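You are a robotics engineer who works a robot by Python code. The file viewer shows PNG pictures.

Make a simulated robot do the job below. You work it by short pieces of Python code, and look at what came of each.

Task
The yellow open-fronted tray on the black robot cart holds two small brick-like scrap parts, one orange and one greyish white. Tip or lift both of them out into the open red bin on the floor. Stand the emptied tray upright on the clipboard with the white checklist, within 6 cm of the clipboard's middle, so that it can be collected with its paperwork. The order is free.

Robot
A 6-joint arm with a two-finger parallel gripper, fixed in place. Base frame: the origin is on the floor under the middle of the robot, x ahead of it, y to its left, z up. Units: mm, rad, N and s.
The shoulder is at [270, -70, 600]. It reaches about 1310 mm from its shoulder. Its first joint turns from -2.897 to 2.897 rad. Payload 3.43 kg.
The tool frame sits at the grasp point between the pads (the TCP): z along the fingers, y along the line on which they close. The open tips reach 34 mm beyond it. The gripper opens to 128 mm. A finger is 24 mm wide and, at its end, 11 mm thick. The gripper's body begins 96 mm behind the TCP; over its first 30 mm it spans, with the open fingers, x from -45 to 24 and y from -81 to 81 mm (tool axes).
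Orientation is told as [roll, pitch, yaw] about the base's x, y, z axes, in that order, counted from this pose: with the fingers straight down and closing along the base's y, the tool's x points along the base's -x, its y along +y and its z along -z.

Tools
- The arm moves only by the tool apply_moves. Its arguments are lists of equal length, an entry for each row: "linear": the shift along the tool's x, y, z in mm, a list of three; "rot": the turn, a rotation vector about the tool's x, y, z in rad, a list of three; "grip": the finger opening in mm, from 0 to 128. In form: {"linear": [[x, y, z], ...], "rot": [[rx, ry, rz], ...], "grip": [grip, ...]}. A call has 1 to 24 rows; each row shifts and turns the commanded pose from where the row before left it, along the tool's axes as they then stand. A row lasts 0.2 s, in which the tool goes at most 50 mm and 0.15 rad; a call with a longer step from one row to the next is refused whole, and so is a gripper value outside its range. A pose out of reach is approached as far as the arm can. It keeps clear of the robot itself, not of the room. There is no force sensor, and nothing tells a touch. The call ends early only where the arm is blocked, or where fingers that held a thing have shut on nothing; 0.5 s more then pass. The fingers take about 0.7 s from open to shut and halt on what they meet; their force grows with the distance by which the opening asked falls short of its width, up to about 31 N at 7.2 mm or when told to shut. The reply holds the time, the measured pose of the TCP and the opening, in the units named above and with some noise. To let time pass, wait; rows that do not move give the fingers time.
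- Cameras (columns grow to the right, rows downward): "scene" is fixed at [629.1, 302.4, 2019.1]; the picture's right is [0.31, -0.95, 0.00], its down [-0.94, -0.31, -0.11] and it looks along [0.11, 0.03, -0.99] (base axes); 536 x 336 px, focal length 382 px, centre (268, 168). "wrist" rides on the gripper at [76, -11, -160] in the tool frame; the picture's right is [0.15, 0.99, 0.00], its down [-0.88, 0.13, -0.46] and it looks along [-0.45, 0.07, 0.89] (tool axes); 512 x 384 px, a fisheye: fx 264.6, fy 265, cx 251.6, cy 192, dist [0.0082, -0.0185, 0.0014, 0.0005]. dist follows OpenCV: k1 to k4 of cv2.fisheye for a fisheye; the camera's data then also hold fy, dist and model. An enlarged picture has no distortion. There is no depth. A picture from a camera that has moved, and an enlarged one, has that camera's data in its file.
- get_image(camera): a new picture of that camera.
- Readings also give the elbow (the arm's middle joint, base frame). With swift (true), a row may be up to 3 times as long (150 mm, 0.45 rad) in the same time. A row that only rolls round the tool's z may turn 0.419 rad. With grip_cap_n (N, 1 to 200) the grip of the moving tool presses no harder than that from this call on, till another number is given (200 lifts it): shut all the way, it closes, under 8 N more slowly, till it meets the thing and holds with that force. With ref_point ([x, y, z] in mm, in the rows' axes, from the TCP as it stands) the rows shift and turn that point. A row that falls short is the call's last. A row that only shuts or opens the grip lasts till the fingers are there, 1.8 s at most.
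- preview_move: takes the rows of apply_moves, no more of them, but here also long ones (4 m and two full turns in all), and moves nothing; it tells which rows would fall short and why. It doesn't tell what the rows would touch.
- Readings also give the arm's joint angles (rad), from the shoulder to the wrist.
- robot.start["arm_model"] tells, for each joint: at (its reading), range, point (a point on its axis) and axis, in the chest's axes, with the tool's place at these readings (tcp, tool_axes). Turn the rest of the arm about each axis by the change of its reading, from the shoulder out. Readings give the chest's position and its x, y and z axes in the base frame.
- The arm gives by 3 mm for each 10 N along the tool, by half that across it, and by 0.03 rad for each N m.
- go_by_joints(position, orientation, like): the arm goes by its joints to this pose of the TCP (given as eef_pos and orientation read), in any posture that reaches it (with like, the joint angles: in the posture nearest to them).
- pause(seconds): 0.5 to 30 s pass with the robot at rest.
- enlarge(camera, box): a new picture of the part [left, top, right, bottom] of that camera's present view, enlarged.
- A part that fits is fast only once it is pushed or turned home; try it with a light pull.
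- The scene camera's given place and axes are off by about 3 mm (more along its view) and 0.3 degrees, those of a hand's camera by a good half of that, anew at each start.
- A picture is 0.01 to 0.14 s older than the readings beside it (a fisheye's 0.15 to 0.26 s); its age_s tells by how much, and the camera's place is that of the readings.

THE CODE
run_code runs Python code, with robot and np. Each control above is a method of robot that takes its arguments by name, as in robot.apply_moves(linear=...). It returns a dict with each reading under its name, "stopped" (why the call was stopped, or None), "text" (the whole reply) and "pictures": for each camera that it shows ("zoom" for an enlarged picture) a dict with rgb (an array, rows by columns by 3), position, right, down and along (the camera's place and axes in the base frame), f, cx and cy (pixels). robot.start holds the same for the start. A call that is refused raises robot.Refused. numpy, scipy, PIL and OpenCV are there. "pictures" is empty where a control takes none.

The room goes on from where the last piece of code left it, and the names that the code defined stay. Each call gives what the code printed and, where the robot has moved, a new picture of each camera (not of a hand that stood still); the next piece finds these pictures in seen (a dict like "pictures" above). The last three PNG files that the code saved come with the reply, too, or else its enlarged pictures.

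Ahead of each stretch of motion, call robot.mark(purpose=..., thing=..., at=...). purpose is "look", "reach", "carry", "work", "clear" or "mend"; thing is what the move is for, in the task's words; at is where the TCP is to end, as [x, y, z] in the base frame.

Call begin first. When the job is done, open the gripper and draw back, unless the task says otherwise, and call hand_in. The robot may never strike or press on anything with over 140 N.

Request:
begin()

```text
The code runs in /workdir/runs/start0.
clock: 0.0
eef_pos: [981.7, -198.3, 925.5]
orientation: [0.001, 0.002, 0.001]
width: 127.9
joint angles: [0.18, 0.342, 0.0, 1.206, 0.0, 1.593, -0.18]
elbow: [500.6, -112.8, 1123.8]
chest position: [271.1, 0.3, 598.5]
chest axes: [[1.0, 0.0, -0.0019], [0.0, 1.0, 0.0011], [0.0019, -0.0011, 1.0]]
at 0 s; pictures: scene, wrist
```

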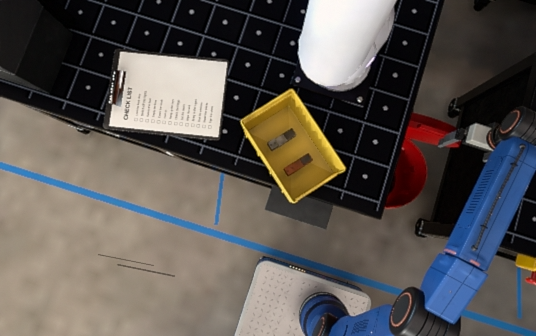

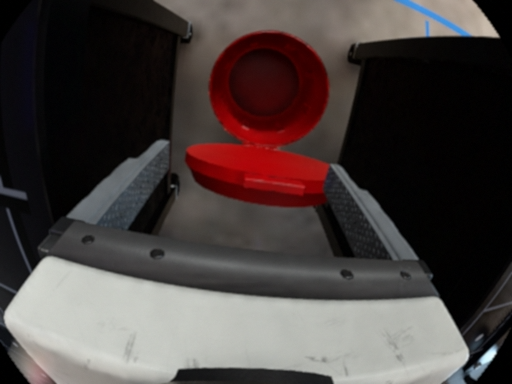

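```python
import cv2
from PIL import Image
print(robot.start.keys())
for k,v in robot.start.items():
    if k!='pictures': print(k,v)
for c,p in robot.start['pictures'].items():
    print(c,{k:v for k,v in p.items() if k!='rgb'})
r=robot.enlarge(camera='scene',box=[220,70,370,220]); Z1=r['pictures']['zoom']; print({k:v for k,v in Z1.items() if k!='rgb'},Z1['rgb'].shape)
Image.fromarray(Z1['rgb']).save('z1.png')
r=robot.enlarge(camera='scene',box=[0,0,536,336]); Z0=r['pictures']['zoom']; print({k:v for k,v in Z0.items() if k!='rgb'},Z0['rgb'].shape)
Image.fromarray(Z0['rgb']).save('z0.png')
r=robot.enlarge(camera='scene',box=[340,80,500,240]); Z2=r['pictures']['zoom']; print({k:v for k,v in Z2.items() if k!='rgb'},Z2['rgb'].shape)
Image.fromarray(Z2['rgb']).save('z2.png')
```

```text
dict_keys(['stopped', 'text', 'clock', 'eef_pos', 'orientation', 'width', 'joint angles', 'elbow', 'chest position', 'chest axes', 'pictures', 'arm_model'])
stopped None
text clock: 0.0
eef_pos: [981.7, -198.3, 925.5]
orientation: [0.001, 0.002, 0.001]
width: 127.9
joint angles: [0.18, 0.342, 0.0, 1.206, 0.0, 1.593, -0.18]
elbow: [500.6, -112.8, 1123.8]
chest position: [271.1, 0.3, 598.5]
chest axes: [[1.0, 0.0, -0.0019], [0.0, 1.0, 0.0011], [0.0019, -0.0011, 1.0]]
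clock 0.0
eef_pos [981.7, -198.3, 925.5]
orientation [0.001, 0.002, 0.001]
width 127.9
joint angles [0.18, 0.342, 0.0, 1.206, 0.0, 1.593, -0.18]
elbow [500.6, -112.8, 1123.8]
chest position [271.1, 0.3, 598.5]
chest axes [[1.0, 0.0, -0.0019], [0.0, 1.0, 0.0011], [0.0019, -0.0011, 1.0]]
arm_model {'at': [0.17907, 0.34243, 0.0, 1.20532, 0.0, 1.59296, -0.17907], 'range': [[-2.86234, 2.86234], [-1.46608, 2.05949], [0.0, 0.0], [0.03491, 2.56563], [-2.86234, 2.86234], [-2.00713, 2.00713], [-3.00197, 3.00197]], 'point': [[-0.8, -69.5, -163.2], [-1.2, -69.4, 1.8], [55.3, -79.5, 163.7], [228.6, -110.6, 526.4], [381.0, -138.1, 575.2], [707.1, -197.1, 583.5], [707.3, -197.2, 513.5]], 'axis': [[0.0019, -0.0011, -1.0], [0.1781, 0.984, -0.0007], [0.0, 0.0, 0.0], [0.1781, 0.984, -0.0007], [0.9837, -0.178, 0.0252], [0.1781, 0.984, -0.0006], [0.0029, -0.0012, -1.0]], 'slides': [False, False, False, False, False, False, False], 'tcp': [707.9, -197.4, 332.5], 'tool_axes': [[-1.0, 0.0, -0.0029], [0.0, 1.0, -0.0012], [0.0029, -0.0012, -1.0]]}
scene {'position': array([ 629.1,  302.4, 2019.1]), 'right': array([ 0.3113, -0.9503,  0.    ]), 'down': array([-0.9443, -0.3093, -0.1119]), 'along': array([ 0.1064,  0.0348, -0.9937]), 'f': 381.5, 'cx': 268.0, 'cy': 168.0, 'age_s': 0.047}
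wrist {'position': array([ 907.1, -211.5, 1084.6]), 'right': array([-1.456e-01,  9.893e-01, -2.000e-04]), 'down': array([0.8806, 0.1298, 0.4558]), 'along': array([ 0.451 ,  0.0661, -0.8901]), 'f': 264.6, 'cx': 251.6, 'cy': 192.0, 'fy': 265.0, 'dist': array([ 0.0082, -0.0185,  0.0014,  0.0005]), 'model': 'fisheye', 'age_s': 0.254}
{'position': array([ 629.1,  302.4, 2019.1]), 'right': array([ 0.3113, -0.9503,  0.    ]), 'down': array([-0.9443, -0.3093, -0.1119]), 'along': array([ 0.1064,  0.0348, -0.9937]), 'f': 854.5, 'cx': 207.5, 'cy': 219.5, 'age_s': 0.047} (336, 536, 3)
{'position': array([ 629.1,  302.4, 2019.1]), 'right': array([ 0.3113, -0.9503,  0.    ]), 'down': array([-0.9443, -0.3093, -0.1119]), 'along': array([ 0.1064,  0.0348, -0.9937]), 'f': 381.5, 'cx': 268.0, 'cy': 168.0, 'age_s': 0.047} (336, 536, 3)
{'position': array([ 629.1,  302.4, 2019.1]), 'right': array([ 0.3113, -0.9503,  0.    ]), 'down': array([-0.9443, -0.3093, -0.1119]), 'along': array([ 0.1064,  0.0348, -0.9937]), 'f': 801.1, 'cx': -26.8, 'cy': 184.8, 'age_s': 0.047} (336, 536, 3)
at 0 s; pictures: z1.png, z0.png, z2.png
```

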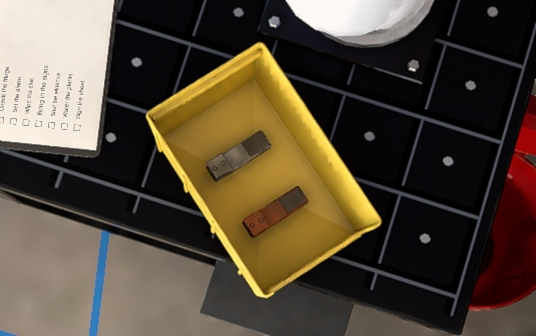

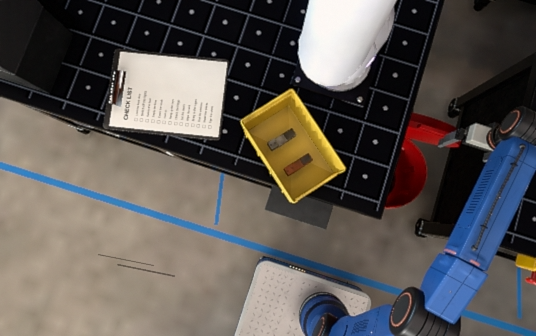

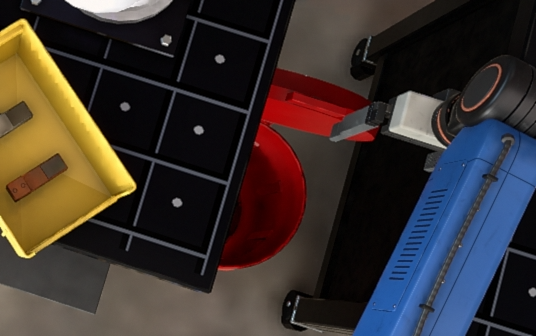

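```python
def mosaic(cam,box,s=5,base=None):
    # returns image at scale s covering box (scene camera)
    l,t,r_,b=box
    W=int((r_-l)*s);H=int((b-t)*s)
    out=np.zeros((H,W,3),np.uint8)
    tw,th=536/s,336/s
    y=t
    while y<b-1e-6:
        x=l
        while x<r_-1e-6:
            x0=min(x,536-tw);y0=min(y,336-th)
            z=robot.enlarge(camera=cam,box=[x0,y0,x0+tw,y0+th])['pictures']['zoom']
            k=z['f']/381.5
            # map out pixel -> zoom pixel  (continuous coords)
            a=k/s
            M=np.array([[a,0,(l-268)*k+z['cx']+0.5*a-0.5],[0,a,(t-168)*k+z['cy']+0.5*a-0.5]])
            w=cv2.warpAffine(z['rgb'],M,(W,H),flags=cv2.INTER_LINEAR|cv2.WARP_INVERSE_MAP,borderMode=cv2.BORDER_REPLICATE)
            m=cv2.warpAffine(np.ones((336,536),np.uint8),M,(W,H),flags=cv2.INTER_NEAREST|cv2.WARP_INVERSE_MAP)
            out[m>0]=w[m>0]
            x+=tw-2
        y+=th-2
    return out
m1=mosaic('scene',[225,75,360,215],6); Image.fromarray(m1).save('m1.png')
m0=mosaic('scene',[0,0,536,336],3); Image.fromarray(m0).save('m0.png')
w=robot.get_image(camera='wrist')['pictures']['wrist']; W0=w
Image.fromarray(w['rgb']).resize((1536,1152),Image.LANCZOS).save('w0.png')
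```

```text
at 0 s; pictures: m1.png, m0.png, w0.png
```

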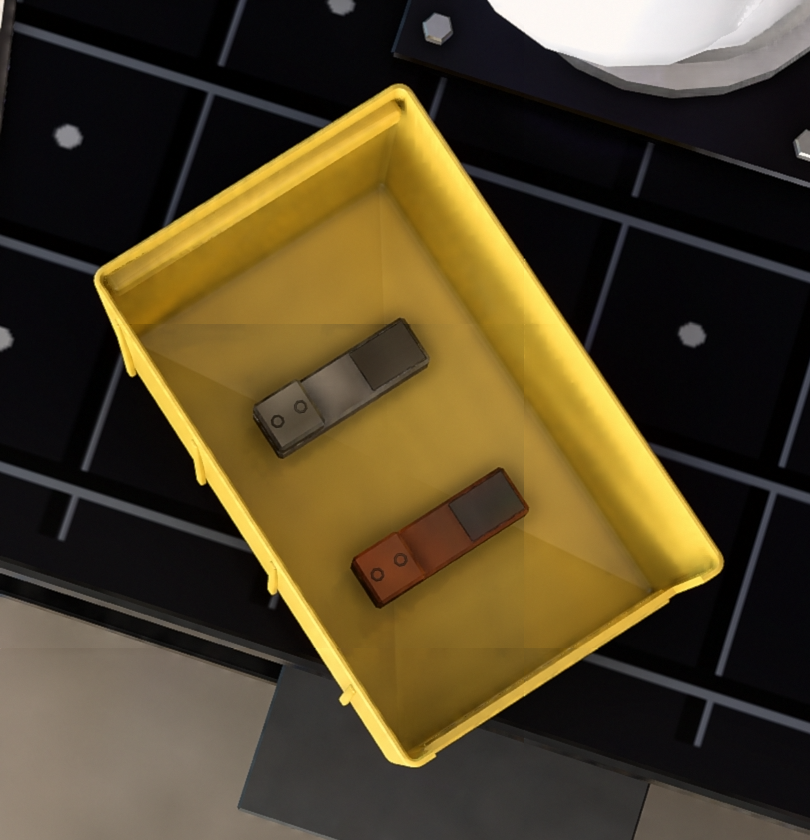

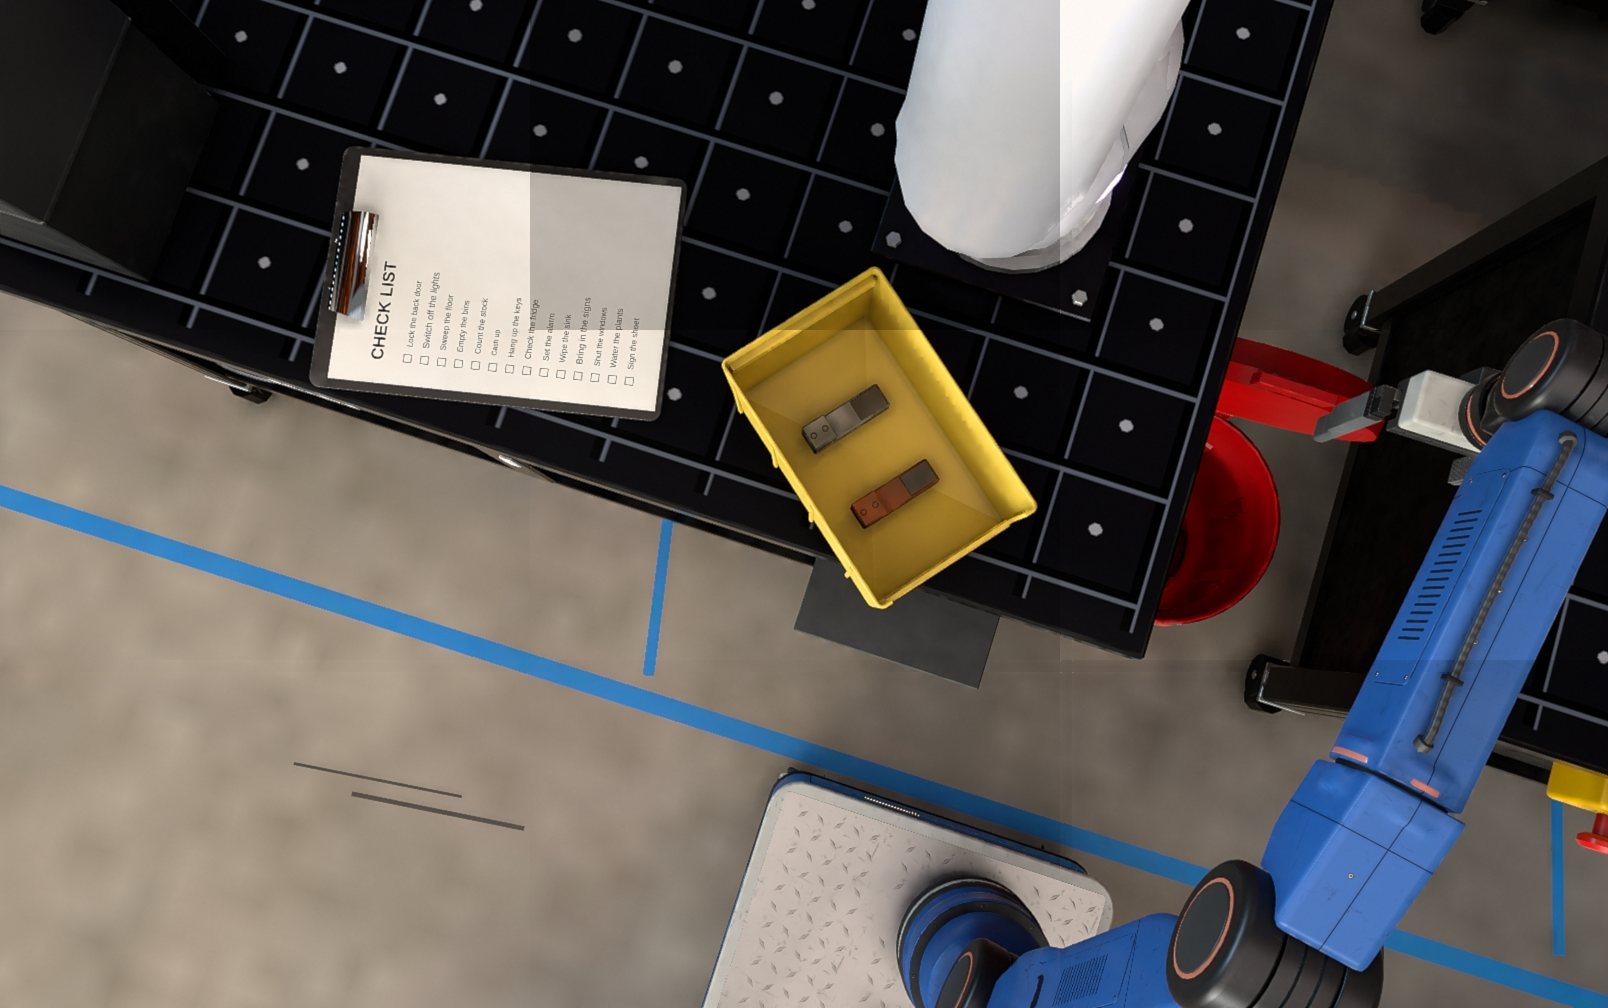

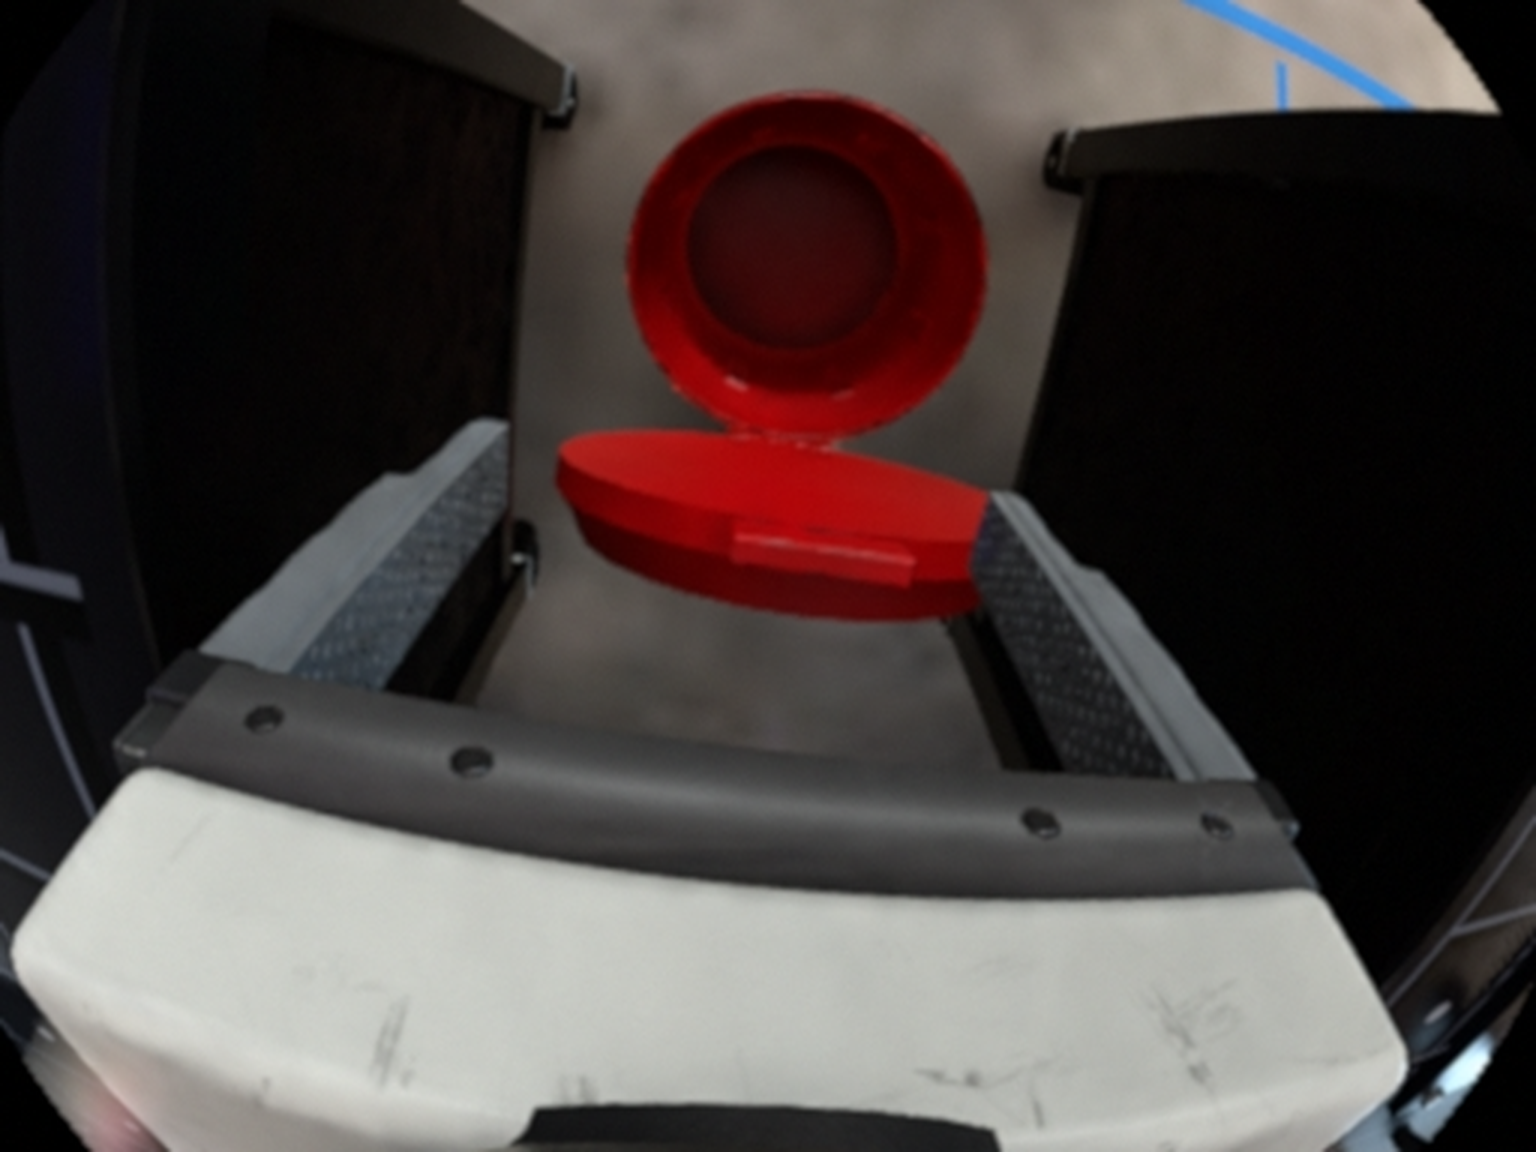

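```python
from scipy.spatial.transform import Rotation as Rot
from scipy.optimize import least_squares
S=robot.start['pictures']['scene']
def ray(c,u,v):
    if c.get('model')=='fisheye':
        K=np.array([[c['f'],0,c['cx']],[0,c['fy'],c['cy']],[0,0,1]])
        xd=(u-c['cx'])/c['f'];yd=(v-c['cy'])/c['fy'];td=np.hypot(xd,yd);k=c['dist'];t=td
        for i in range(30): t=td/(1+k[0]*t**2+k[1]*t**4+k[2]*t**6+k[3]*t**8)
        d=np.array([np.sin(t)*xd/max(td,1e-9),np.sin(t)*yd/max(td,1e-9),np.cos(t)])
    else:
        d=np.array([(u-c['cx'])/c['f'],(v-c['cy'])/c['f'],1.])
    d=d[0]*np.array(c['right'])+d[1]*np.array(c['down'])+d[2]*np.array(c['along'])
    return np.array(c['position'],float),d/np.linalg.norm(d)
def proj(c,P):
    P=np.atleast_2d(P)-np.array(c['position'])
    x=P@np.array(c['right']);y=P@np.array(c['down']);z=P@np.array(c['along'])
    if c.get('model')=='fisheye':
        r=np.hypot(x,y);t=np.arctan2(r,z);k=c['dist'];td=t*(1+k[0]*t**2+k[1]*t**4+k[2]*t**6+k[3]*t**8)
        return np.c_[c['cx']+c['f']*td*x/r,c['cy']+c['fy']*td*y/r]
    return np.c_[c['cx']+c['f']*x/z,c['cy']+c['f']*y/z]
def atz(c,u,v,z):
    o,d=ray(c,u,v);return o+d*(z-o[2])/d[2]
def tri(*rs):
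    A=np.zeros((3,3));b=np.zeros(3)
    for o,d in rs:
        M=np.eye(3)-np.outer(d,d);A+=M;b+=M@o
    p=np.linalg.solve(A,b)
    return p,[round(float(np.linalg.norm(np.cross(p-o,d))),1) for o,d in rs]
np.set_printoptions(precision=3,suppress=True)
wp=np.array([(808,91),(627,265),(988,265),(680,135),(930,140),(680,395),(930,395),(740,101),(875,103)])/3
sp=np.array([(1279,515),(1262,458),(1230,421),(1265,575),(1230,610),(1180,625)])/3
def f(x):
    return [np.linalg.norm(atz(W0,*p,x[2])[:2]-x[:2])-x[3] for p in wp]+[np.linalg.norm(atz(S,*p,x[2])[:2]-x[:2])-x[3] for p in sp]
s=least_squares(f,[850,-180,300,130]);print('bin',s.x,s.fun)
print('wheel',tri(ray(W0,565/3,100/3),ray(S,1255/3,685/3)))
print('wheel2',tri(ray(W0,522/3,560/3),ray(S,1358/3,315/3)))
print('lid edge',tri(ray(W0,557/3,470/3),ray(S,1385/3,420/3)))
for z in (600,700,750,800,850,900):
    print(z,'corner',atz(S,1143/3,657/3,z),atz(S,1333/3,0,z),'wheel',atz(W0,1070/3,150/3,80))
    cb=[atz(S,u/3,v/3,z) for u,v in [(361,155),(681,187),(655,411),(327,378)]]
    print('  paper',[round(np.linalg.norm(cb[i]-cb[i-1])) for i in range(4)])
z=robot.enlarge(camera='wrist',box=[400,230,512,384])['pictures']['zoom'];ZW=z
Image.fromarray(((z['rgb']/255.)**0.55*255).astype(np.uint8)).resize((1024,768)).save('a.png')
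Image.fromarray(((W0['rgb']/255.)**0.45*255).astype(np.uint8)).resize((1536,1152),Image.LANCZOS).save('b.png')
Image.fromarray(((m0/255.)**0.5*255).astype(np.uint8)).save('c.png')
```

```text
bin [ 966.386 -151.451  321.387  173.244] [-0.372 -1.08   1.05   3.856 -0.948  2.223 -0.254  1.548  0.96  -1.103
 -2.054 -0.096  1.33  -0.433 -4.627]
wheel (array([ 791.892, -492.95 ,  -49.767]), [0.5, 0.5])
wheel2 (array([1539.428, -522.048, -118.527]), [5.8, 5.8])
lid edge (array([1119.331, -327.794,  552.129]), [6.4, 6.4])
600 corner [ 730.919 -102.829  600.   ] [1630.026 -100.65   600.   ] wheel [758.643 170.101  80.   ]
  paper [295, 416, 294, 417]
700 corner [723.744 -74.274 700.   ] [1559.494  -72.248  700.   ] wheel [758.643 170.101  80.   ]
  paper [274, 387, 274, 388]
750 corner [720.156 -59.996 750.   ] [1524.227  -58.047  750.   ] wheel [758.643 170.101  80.   ]
  paper [264, 372, 263, 373]
800 corner [716.569 -45.718 800.   ] [1488.961  -43.846  800.   ] wheel [758.643 170.101  80.   ]
  paper [254, 358, 253, 358]
850 corner [712.982 -31.441 850.   ] [1453.695  -29.646  850.   ] wheel [758.643 170.101  80.   ]
  paper [243, 343, 243, 344]
900 corner [709.394 -17.163 900.   ] [1418.429  -15.445  900.   ] wheel [758.643 170.101  80.   ]
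  paper [233, 328, 232, 329]
at 0 s; pictures: a.png, b.png, c.png
```

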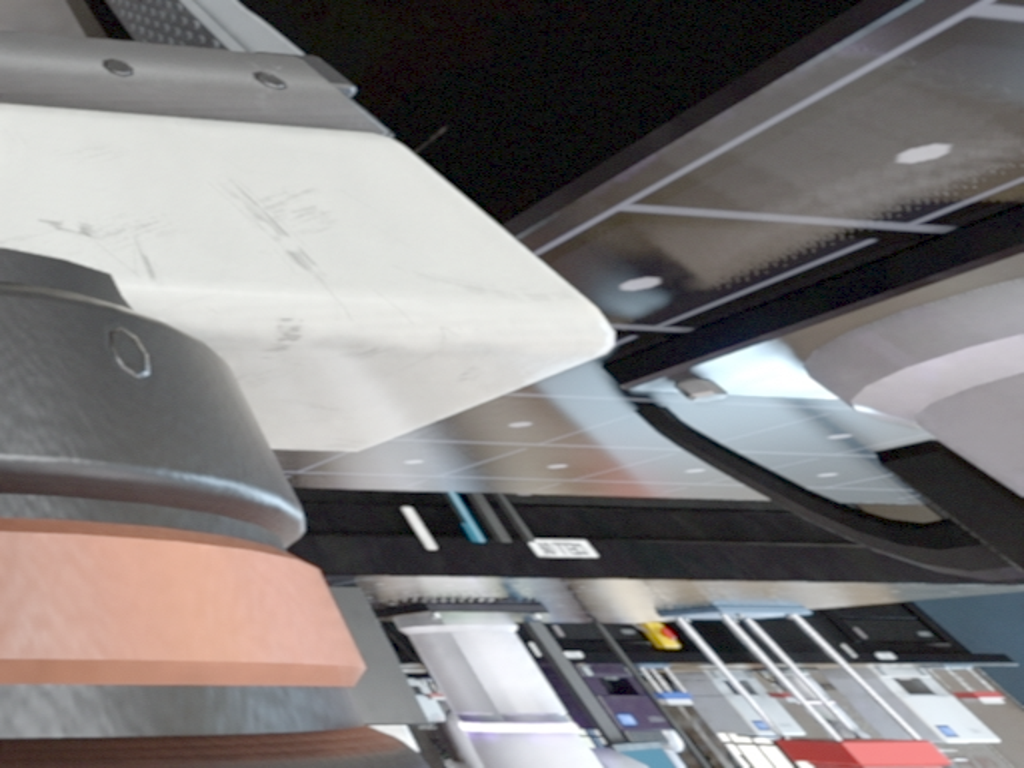

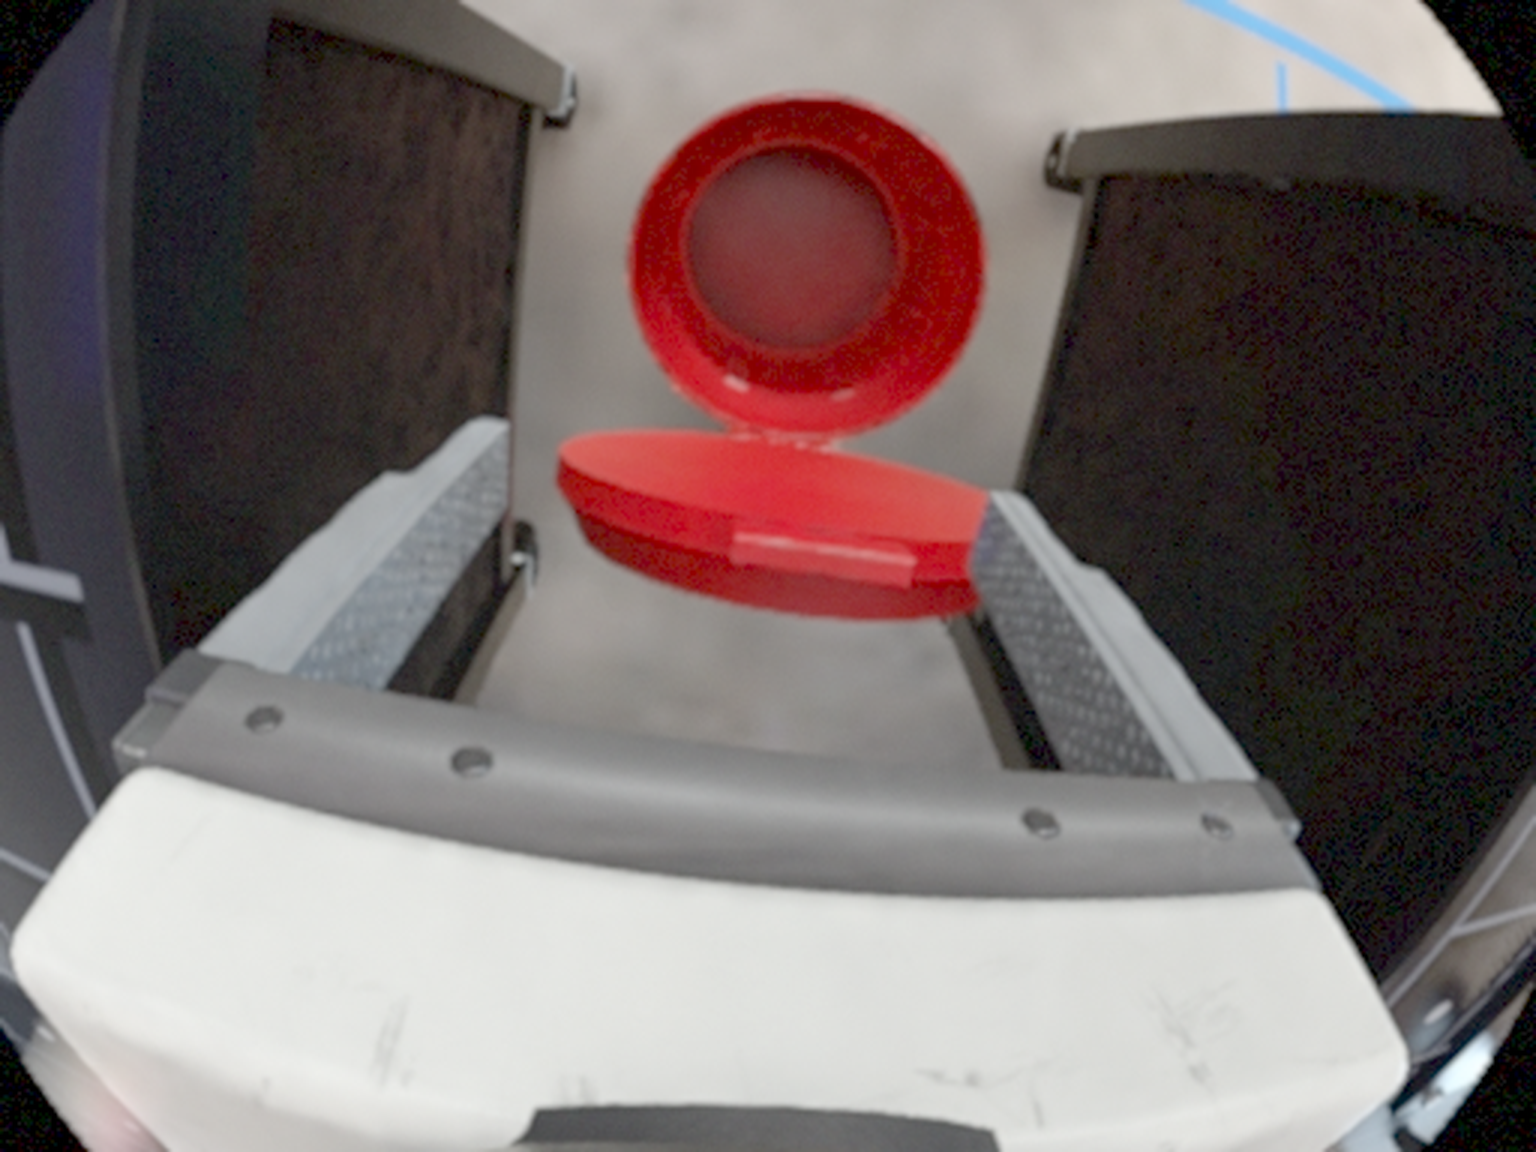

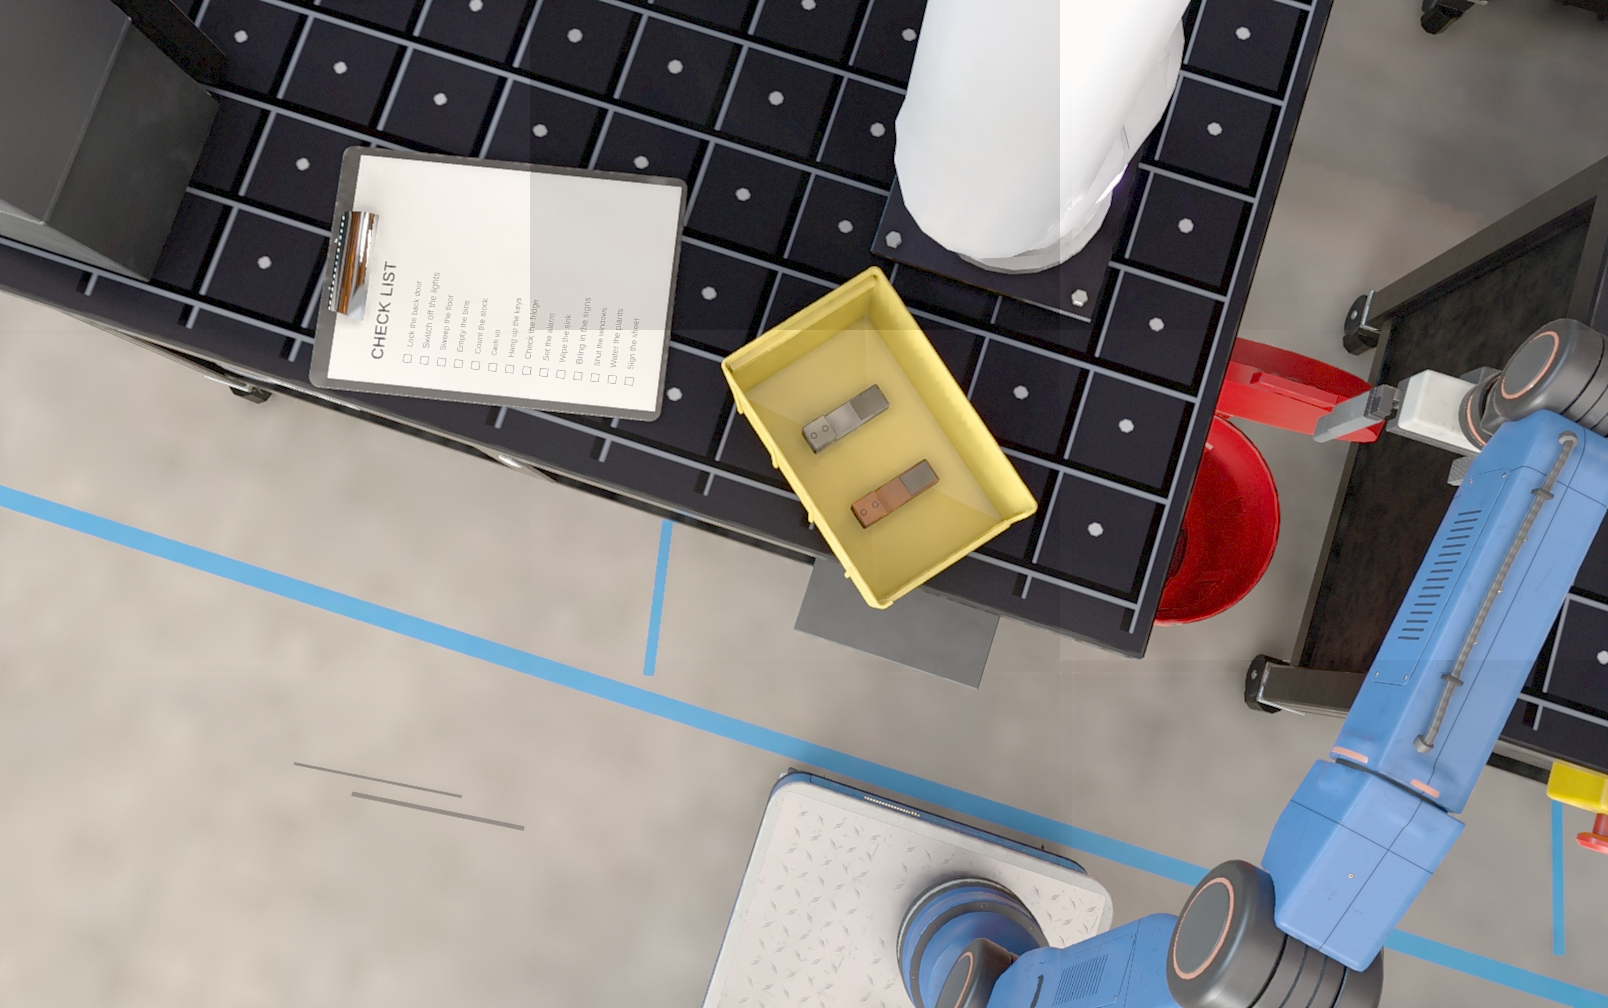

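```python
print({k:v for k,v in ZW.items() if k!='rgb'},ZW['rgb'].shape)
dots=[(1095,529),(1126,425),(1156,324),(1186,226),(1214,129),(1243,33)]
for wp_ in [(924,153),(641,284)]:
    for d in dots:
        print(wp_,d,tri(ray(ZW,wp_[0]/2,wp_[1]/2),ray(S,d[0]/3,d[1]/3)))
def gam(a,g=0.55): return ((a/255.)**g*255).astype(np.uint8)
z=robot.enlarge(camera='wrist',box=[440,100,512,384])['pictures']['zoom'];ZW2=z
Image.fromarray(gam(z['rgb'])).resize((1024,768)).save('a.png')
z=robot.enlarge(camera='wrist',box=[0,100,72,384])['pictures']['zoom'];ZW3=z
Image.fromarray(gam(z['rgb'])).resize((1024,768)).save('b.png')
```

```text
{'position': array([ 907.1, -211.5, 1084.6]), 'right': array([-0.146,  0.989, -0.   ]), 'down': array([0.881, 0.13 , 0.456]), 'along': array([ 0.451,  0.066, -0.89 ]), 'f': 258.3, 'cx': -42.0, 'cy': -42.0, 'age_s': 0.254} (512, 512, 3)
(924, 153) (1095, 529) (array([890.338,  58.306, 982.942]), [90.4, 90.4])
(924, 153) (1126, 425) (array([944.207,  70.624, 981.592]), [41.6, 41.6])
(924, 153) (1156, 324) (array([993.853,  83.043, 988.615]), [5.2, 5.2])
(924, 153) (1186, 226) (array([1037.62 ,   94.246, 1002.752]), [49.3, 49.3])
(924, 153) (1214, 129) (array([1075.604,  106.008, 1021.754]), [90.5, 90.5])
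(924, 153) (1243, 33) (array([1107.169,  115.804, 1045.042]), [128.9, 128.9])
(641, 284) (1095, 529) (array([909.138,  26.338, 987.704]), [118.9, 118.9])
(641, 284) (1126, 425) (array([972.987,  46.522, 977.613]), [73.6, 73.6])
(641, 284) (1156, 324) (array([1033.274,   66.575,  975.398]), [29.4, 29.4])
(641, 284) (1186, 226) (array([1087.893,   85.018,  980.55 ]), [13.1, 13.1])
(641, 284) (1214, 129) (array([1136.929,  103.474,  991.197]), [53.4, 53.4])
(641, 284) (1243, 33) (array([1179.036,  119.382, 1007.279]), [91.8, 91.8])
at 0 s; pictures: a.png, b.png
```

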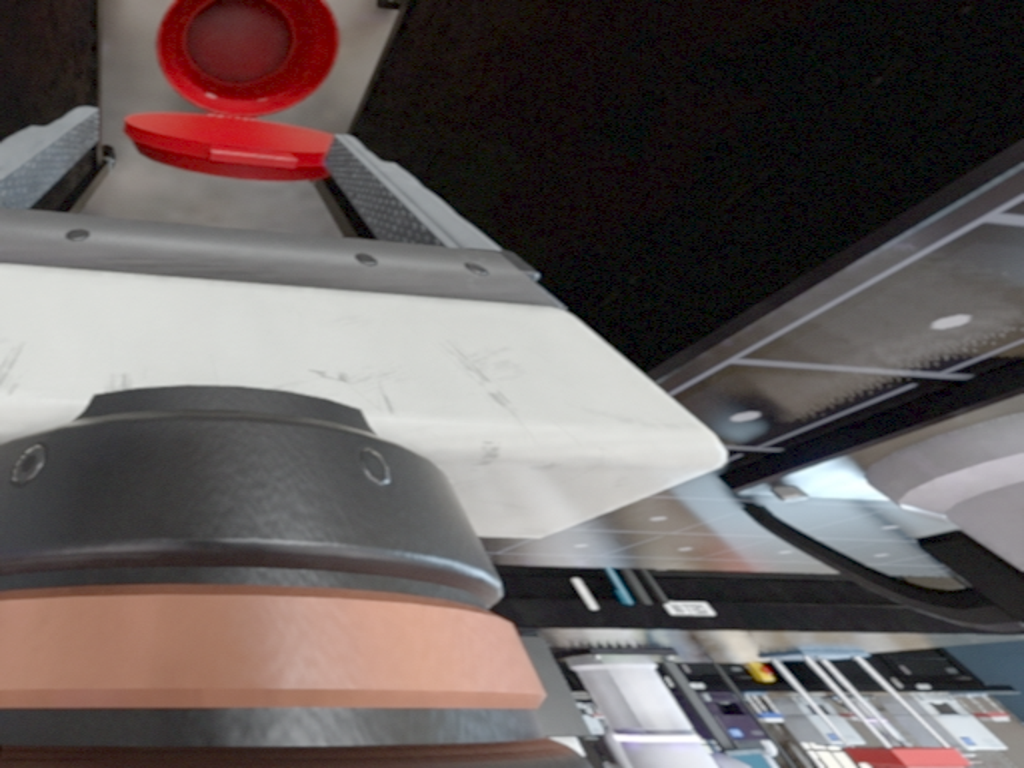

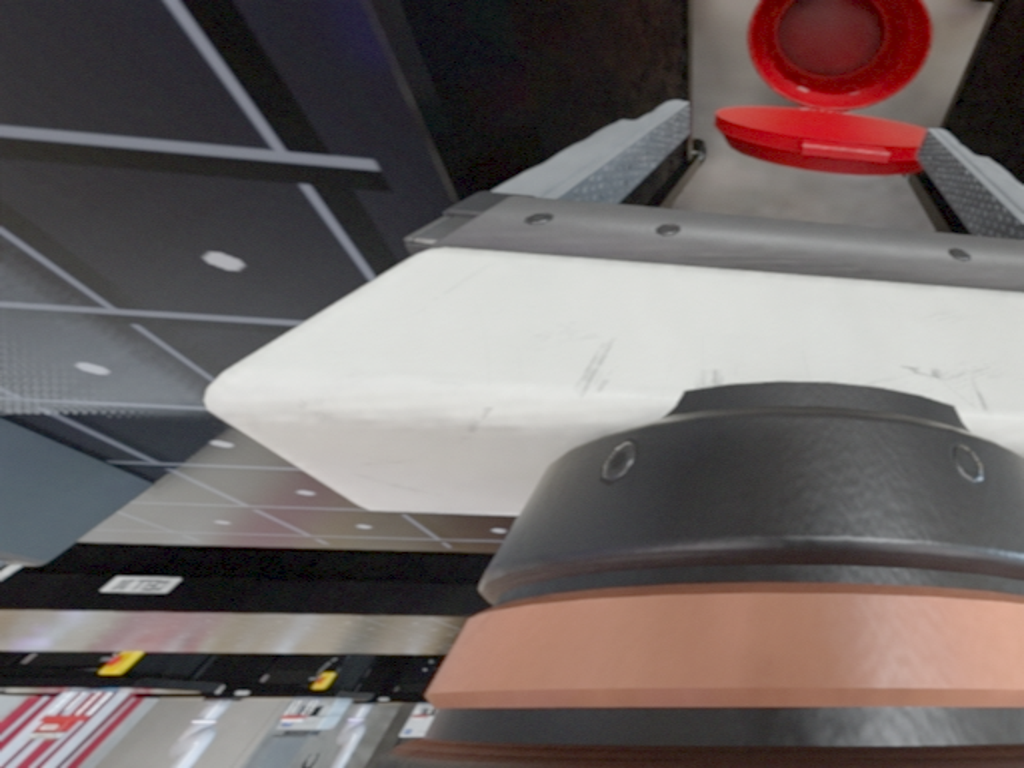

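```python
for wp_ in [(924,153),(641,284)]:
    for d in dots:
        print(wp_,d,tri(ray(ZW,wp_[0]/2,wp_[1]/1.5),ray(S,d[0]/3,d[1]/3)))
for i,b in enumerate([[490,60,512,250],[0,60,22,250]]):
    z=robot.enlarge(camera='wrist',box=b)['pictures']['zoom'];globals()['ZQ%d'%i]=z
    print({k:v for k,v in z.items() if k!='rgb'})
    Image.fromarray(gam(z['rgb'])).resize((1024,1024)).save('ab'[i]+'.png')
```

```text
(924, 153) (1095, 529) (array([893.657,  54.682, 989.8  ]), [95.7, 95.7])
(924, 153) (1126, 425) (array([948.427,  68.567, 987.658]), [47.7, 47.7])
(924, 153) (1156, 324) (array([999.113,  82.615, 993.643]), [1.6, 1.6])
(924, 153) (1186, 226) (array([1044.024,   95.45 , 1006.584]), [42.1, 42.1])
(924, 153) (1214, 129) (array([1083.266,  108.8  , 1024.35 ]), [82.9, 82.9])
(924, 153) (1243, 33) (array([1116.123,  120.117, 1046.406]), [121.0, 121.0])
(641, 284) (1095, 529) (array([ 909.803,   16.583, 1002.492]), [127.3, 127.3])
(641, 284) (1126, 425) (array([976.311,  38.607, 992.856]), [84.5, 84.5])
(641, 284) (1156, 324) (array([1039.649,   60.722,  990.14 ]), [42.7, 42.7])
(641, 284) (1186, 226) (array([1097.766,   81.452,  993.92 ]), [2.3, 2.3])
(641, 284) (1214, 129) (array([1150.798,  102.34 , 1002.621]), [36.1, 36.1])
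(641, 284) (1243, 33) (array([1197.324,  120.864, 1016.253]), [73.0, 73.0])
{'position': array([ 907.1, -211.5, 1084.6]), 'right': array([-0.146,  0.989, -0.   ]), 'down': array([0.881, 0.13 , 0.456]), 'along': array([ 0.451,  0.066, -0.89 ]), 'f': 399.0, 'cx': -343.8, 'cy': 371.6, 'age_s': 0.254}
{'position': array([ 907.1, -211.5, 1084.6]), 'right': array([-0.146,  0.989, -0.   ]), 'down': array([0.881, 0.13 , 0.456]), 'along': array([ 0.451,  0.066, -0.89 ]), 'f': 419.4, 'cx': 861.3, 'cy': 370.6, 'age_s': 0.254}
at 0 s; pictures: a.png, b.png
```

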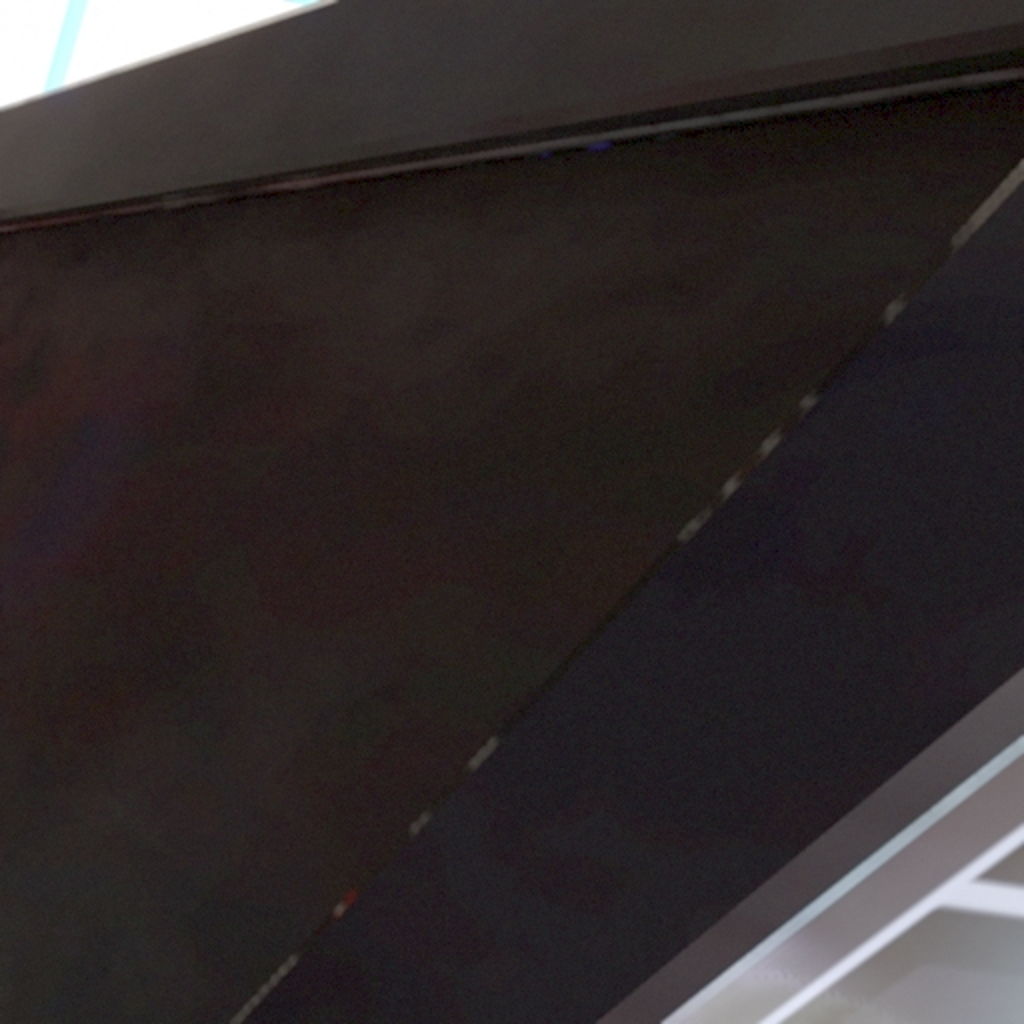

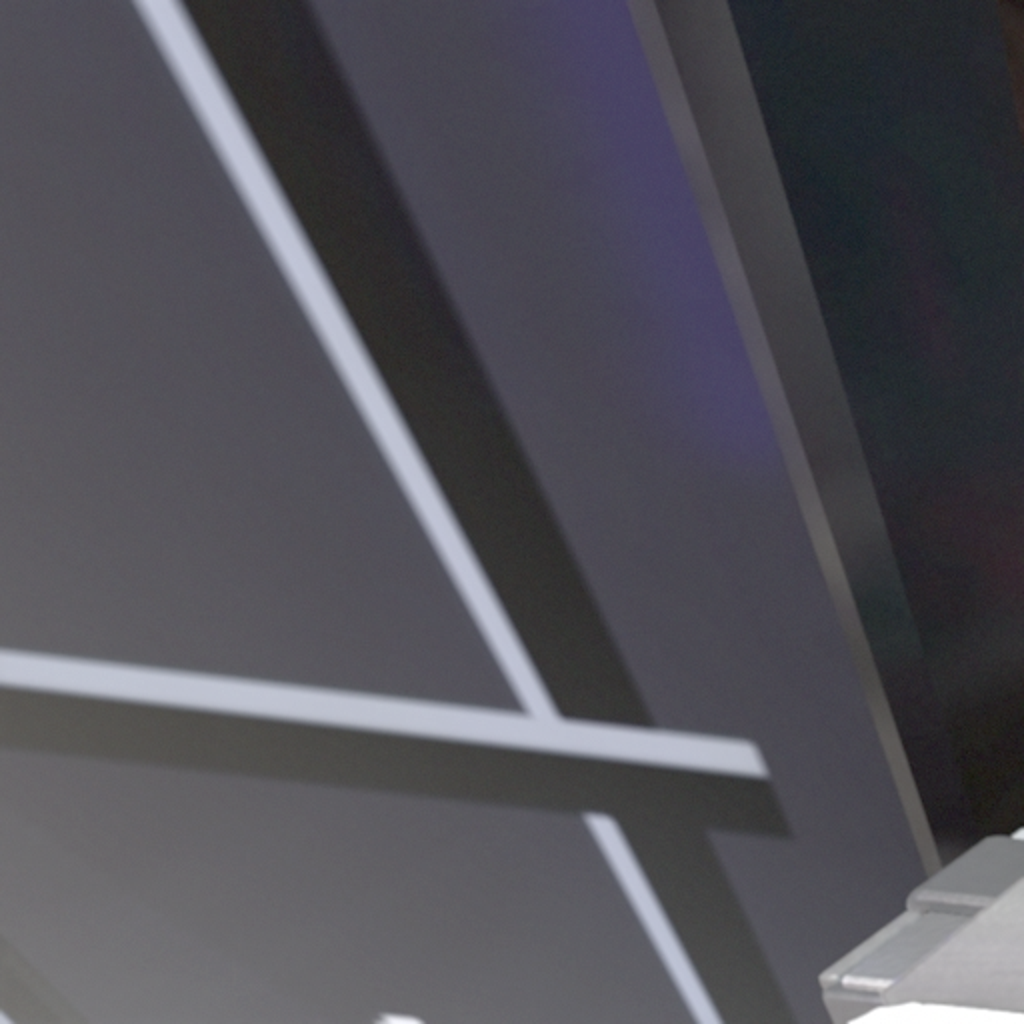

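```python
ZT=994
print('right cart edge',atz(ZQ1,630/2,0,ZT),atz(ZQ1,925/2,870/2,ZT),atz(ZQ1,655/2,0,ZT),atz(W0,140/3,0,ZT),atz(W0,160/3,660/3,ZT))
print('left cart',atz(S,1143/3,657/3,ZT),atz(S,1333/3,0,ZT),atz(S,0,287/3,ZT))
print('right cart front',atz(S,1490/3,745/3,ZT),atz(S,1560/3,765/3,ZT))
cb=np.array([atz(S,u/3,v/3,ZT+4) for u,v in [(345,146),(688,179),(660,421),(308,386)]]);print('clipboard',cb,cb.mean(0))
print('clip',atz(S,378/3,213/3,ZT+10),atz(S,363/3,321/3,ZT+10))
print('box',atz(S,150/3,280/3,ZT),atz(S,220/3,97/3,ZT))
print('plate',atz(S,872/3,250/3,ZT+10),atz(S,1090/3,320/3,ZT+10))
def m1p(u,v): return 225+u/6,75+v/6
for h in (100,120):
    c=np.array([atz(S,*m1p(u,v),ZT+h) for u,v in [(402,82),(727,568),(405,772),(91,274)]]);print(h,c,[np.linalg.norm(c[i]-c[i-1]) for i in range(4)])
print('floor',atz(S,*m1p(383,185),ZT+3),atz(S,*m1p(652,590),ZT+3),atz(S,*m1p(135,328),ZT+3))
for n,q in [('grey',[(252,408),(403,317),(431,361),(281,459)]),('orange',[(351,560),(502,466),(530,512),(379,608)])]:
    c=np.array([atz(S,*m1p(u,v),ZT+20) for u,v in q]);d=c[1]+c[2]-c[0]-c[3];print(n,c.mean(0),[np.linalg.norm(c[i]-c[i-1]) for i in range(4)],np.degrees(np.arctan2(d[1],d[0])))
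AM=robot.start['arm_model'];CP=np.array(robot.start['chest position']);CA=np.array(robot.start['chest axes']).T
R0=np.diag([-1.,1,-1])
def ori2R(o): return Rot.from_euler('xyz',o).as_matrix()@R0
def R2ori(R): return Rot.from_matrix(R@R0.T).as_euler('xyz')
def fk(q):
    R=np.eye(3);t=np.zeros(3);pts=[]
    for i in range(7):
        p=np.array(AM['point'][i]);a=np.array(AM['axis'][i]);pts.append(CP+CA@(R@p+t))
        if i==2: continue
        Ri=Rot.from_rotvec(a/np.linalg.norm(a)*(q[i]-AM['at'][i])).as_matrix()
        t=t+R@(p-Ri@p);R=R@Ri
    return CP+CA@(R@np.array(AM['tcp'])+t),CA@R@np.array(AM['tool_axes']).T,np.array(pts)
idx=[0,1,3,4,5,6];rg=np.array(AM['range'])[idx]
def ik(p,R,q0):
    def f(x):
        q=np.zeros(7);q[idx]=x;a,b,_=fk(q);return np.r_[a-p,300*Rot.from_matrix(b@R.T).as_rotvec()]
    s=least_squares(f,np.clip(np.array(q0)[idx],rg[:,0]+1e-3,rg[:,1]-1e-3),bounds=(rg[:,0],rg[:,1]));q=np.zeros(7);q[idx]=s.x;return q,np.linalg.norm(s.fun)
q0=np.array(robot.start['joint angles']);print(fk(q0))
```

```text
right cart edge [ 897.464 -305.228  994.   ] [ 987.175 -305.941  994.   ] [ 897.16  -303.161  994.   ] [ 878.53  -299.926  994.   ] [ 983.933 -303.575  994.   ]
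left cart [702.65    9.679 994.   ] [1352.128   11.253  994.   ] [ 699.468 1104.596  994.   ]
right cart front [ 723.971 -302.151  994.   ] [ 726.342 -364.885  994.   ]
clipboard [[924.057 848.435 998.   ]
 [993.199 534.817 998.   ]
 [769.704 485.567 998.   ]
 [700.678 799.898 998.   ]] [846.909 667.18  998.   ]
clip [ 871.638  793.685 1004.   ] [ 772.073  770.963 1004.   ]
box [748.647 975.777 994.   ] [933.608 979.094 994.   ]
plate [ 979.526  351.624 1004.   ] [ 978.67  143.28 1004.  ]
100 [[ 936.394  339.899 1094.   ]
 [ 783.618  152.345 1094.   ]
 [ 664.208  251.597 1094.   ]
 [ 818.733  436.949 1094.   ]] [np.float64(152.52183550087327), np.float64(241.9026892118191), np.float64(155.27244449156498), np.float64(241.31593734553869)]
120 [[ 929.751  339.088 1114.   ]
 [ 780.277  155.59  1114.   ]
 [ 663.449  252.695 1114.   ]
 [ 814.633  434.04  1114.   ]] [np.float64(149.22442256171274), np.float64(236.67292617621607), np.float64(151.91556535435686), np.float64(236.09885946540606)]
floor [919.632 337.299 997.   ] [779.84  165.714 997.   ] [821.103 424.062 997.   ]
grey [ 821.615  326.057 1014.   ] [np.float64(26.32553418688204), np.float64(79.11994066371966), np.float64(23.500748881312326), np.float64(80.26088430749249)] -39.4264033255023
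orange [ 771.027  263.812 1014.   ] [np.float64(24.559137874122076), np.float64(79.2532922830229), np.float64(23.912894949975893), np.float64(79.54745537842736)] -39.64442290918767
(array([ 979.232, -198.075,  929.417]), array([[-1.   , -0.   ,  0.001],
       [ 0.   ,  1.   , -0.   ],
       [-0.001, -0.   , -1.   ]]), array([[ 269.99 ,  -69.02 ,  435.225],
       [ 269.903,  -69.102,  600.226],
       [ 326.633,  -79.42 ,  762.032],
       [ 500.439, -111.053, 1124.445],
       [ 652.918, -138.751, 1172.886],
       [ 978.981, -198.064, 1180.419],
       [ 979.028, -198.083, 1110.418]]))
at 0 s; pictures: none, as the robot has not moved
```

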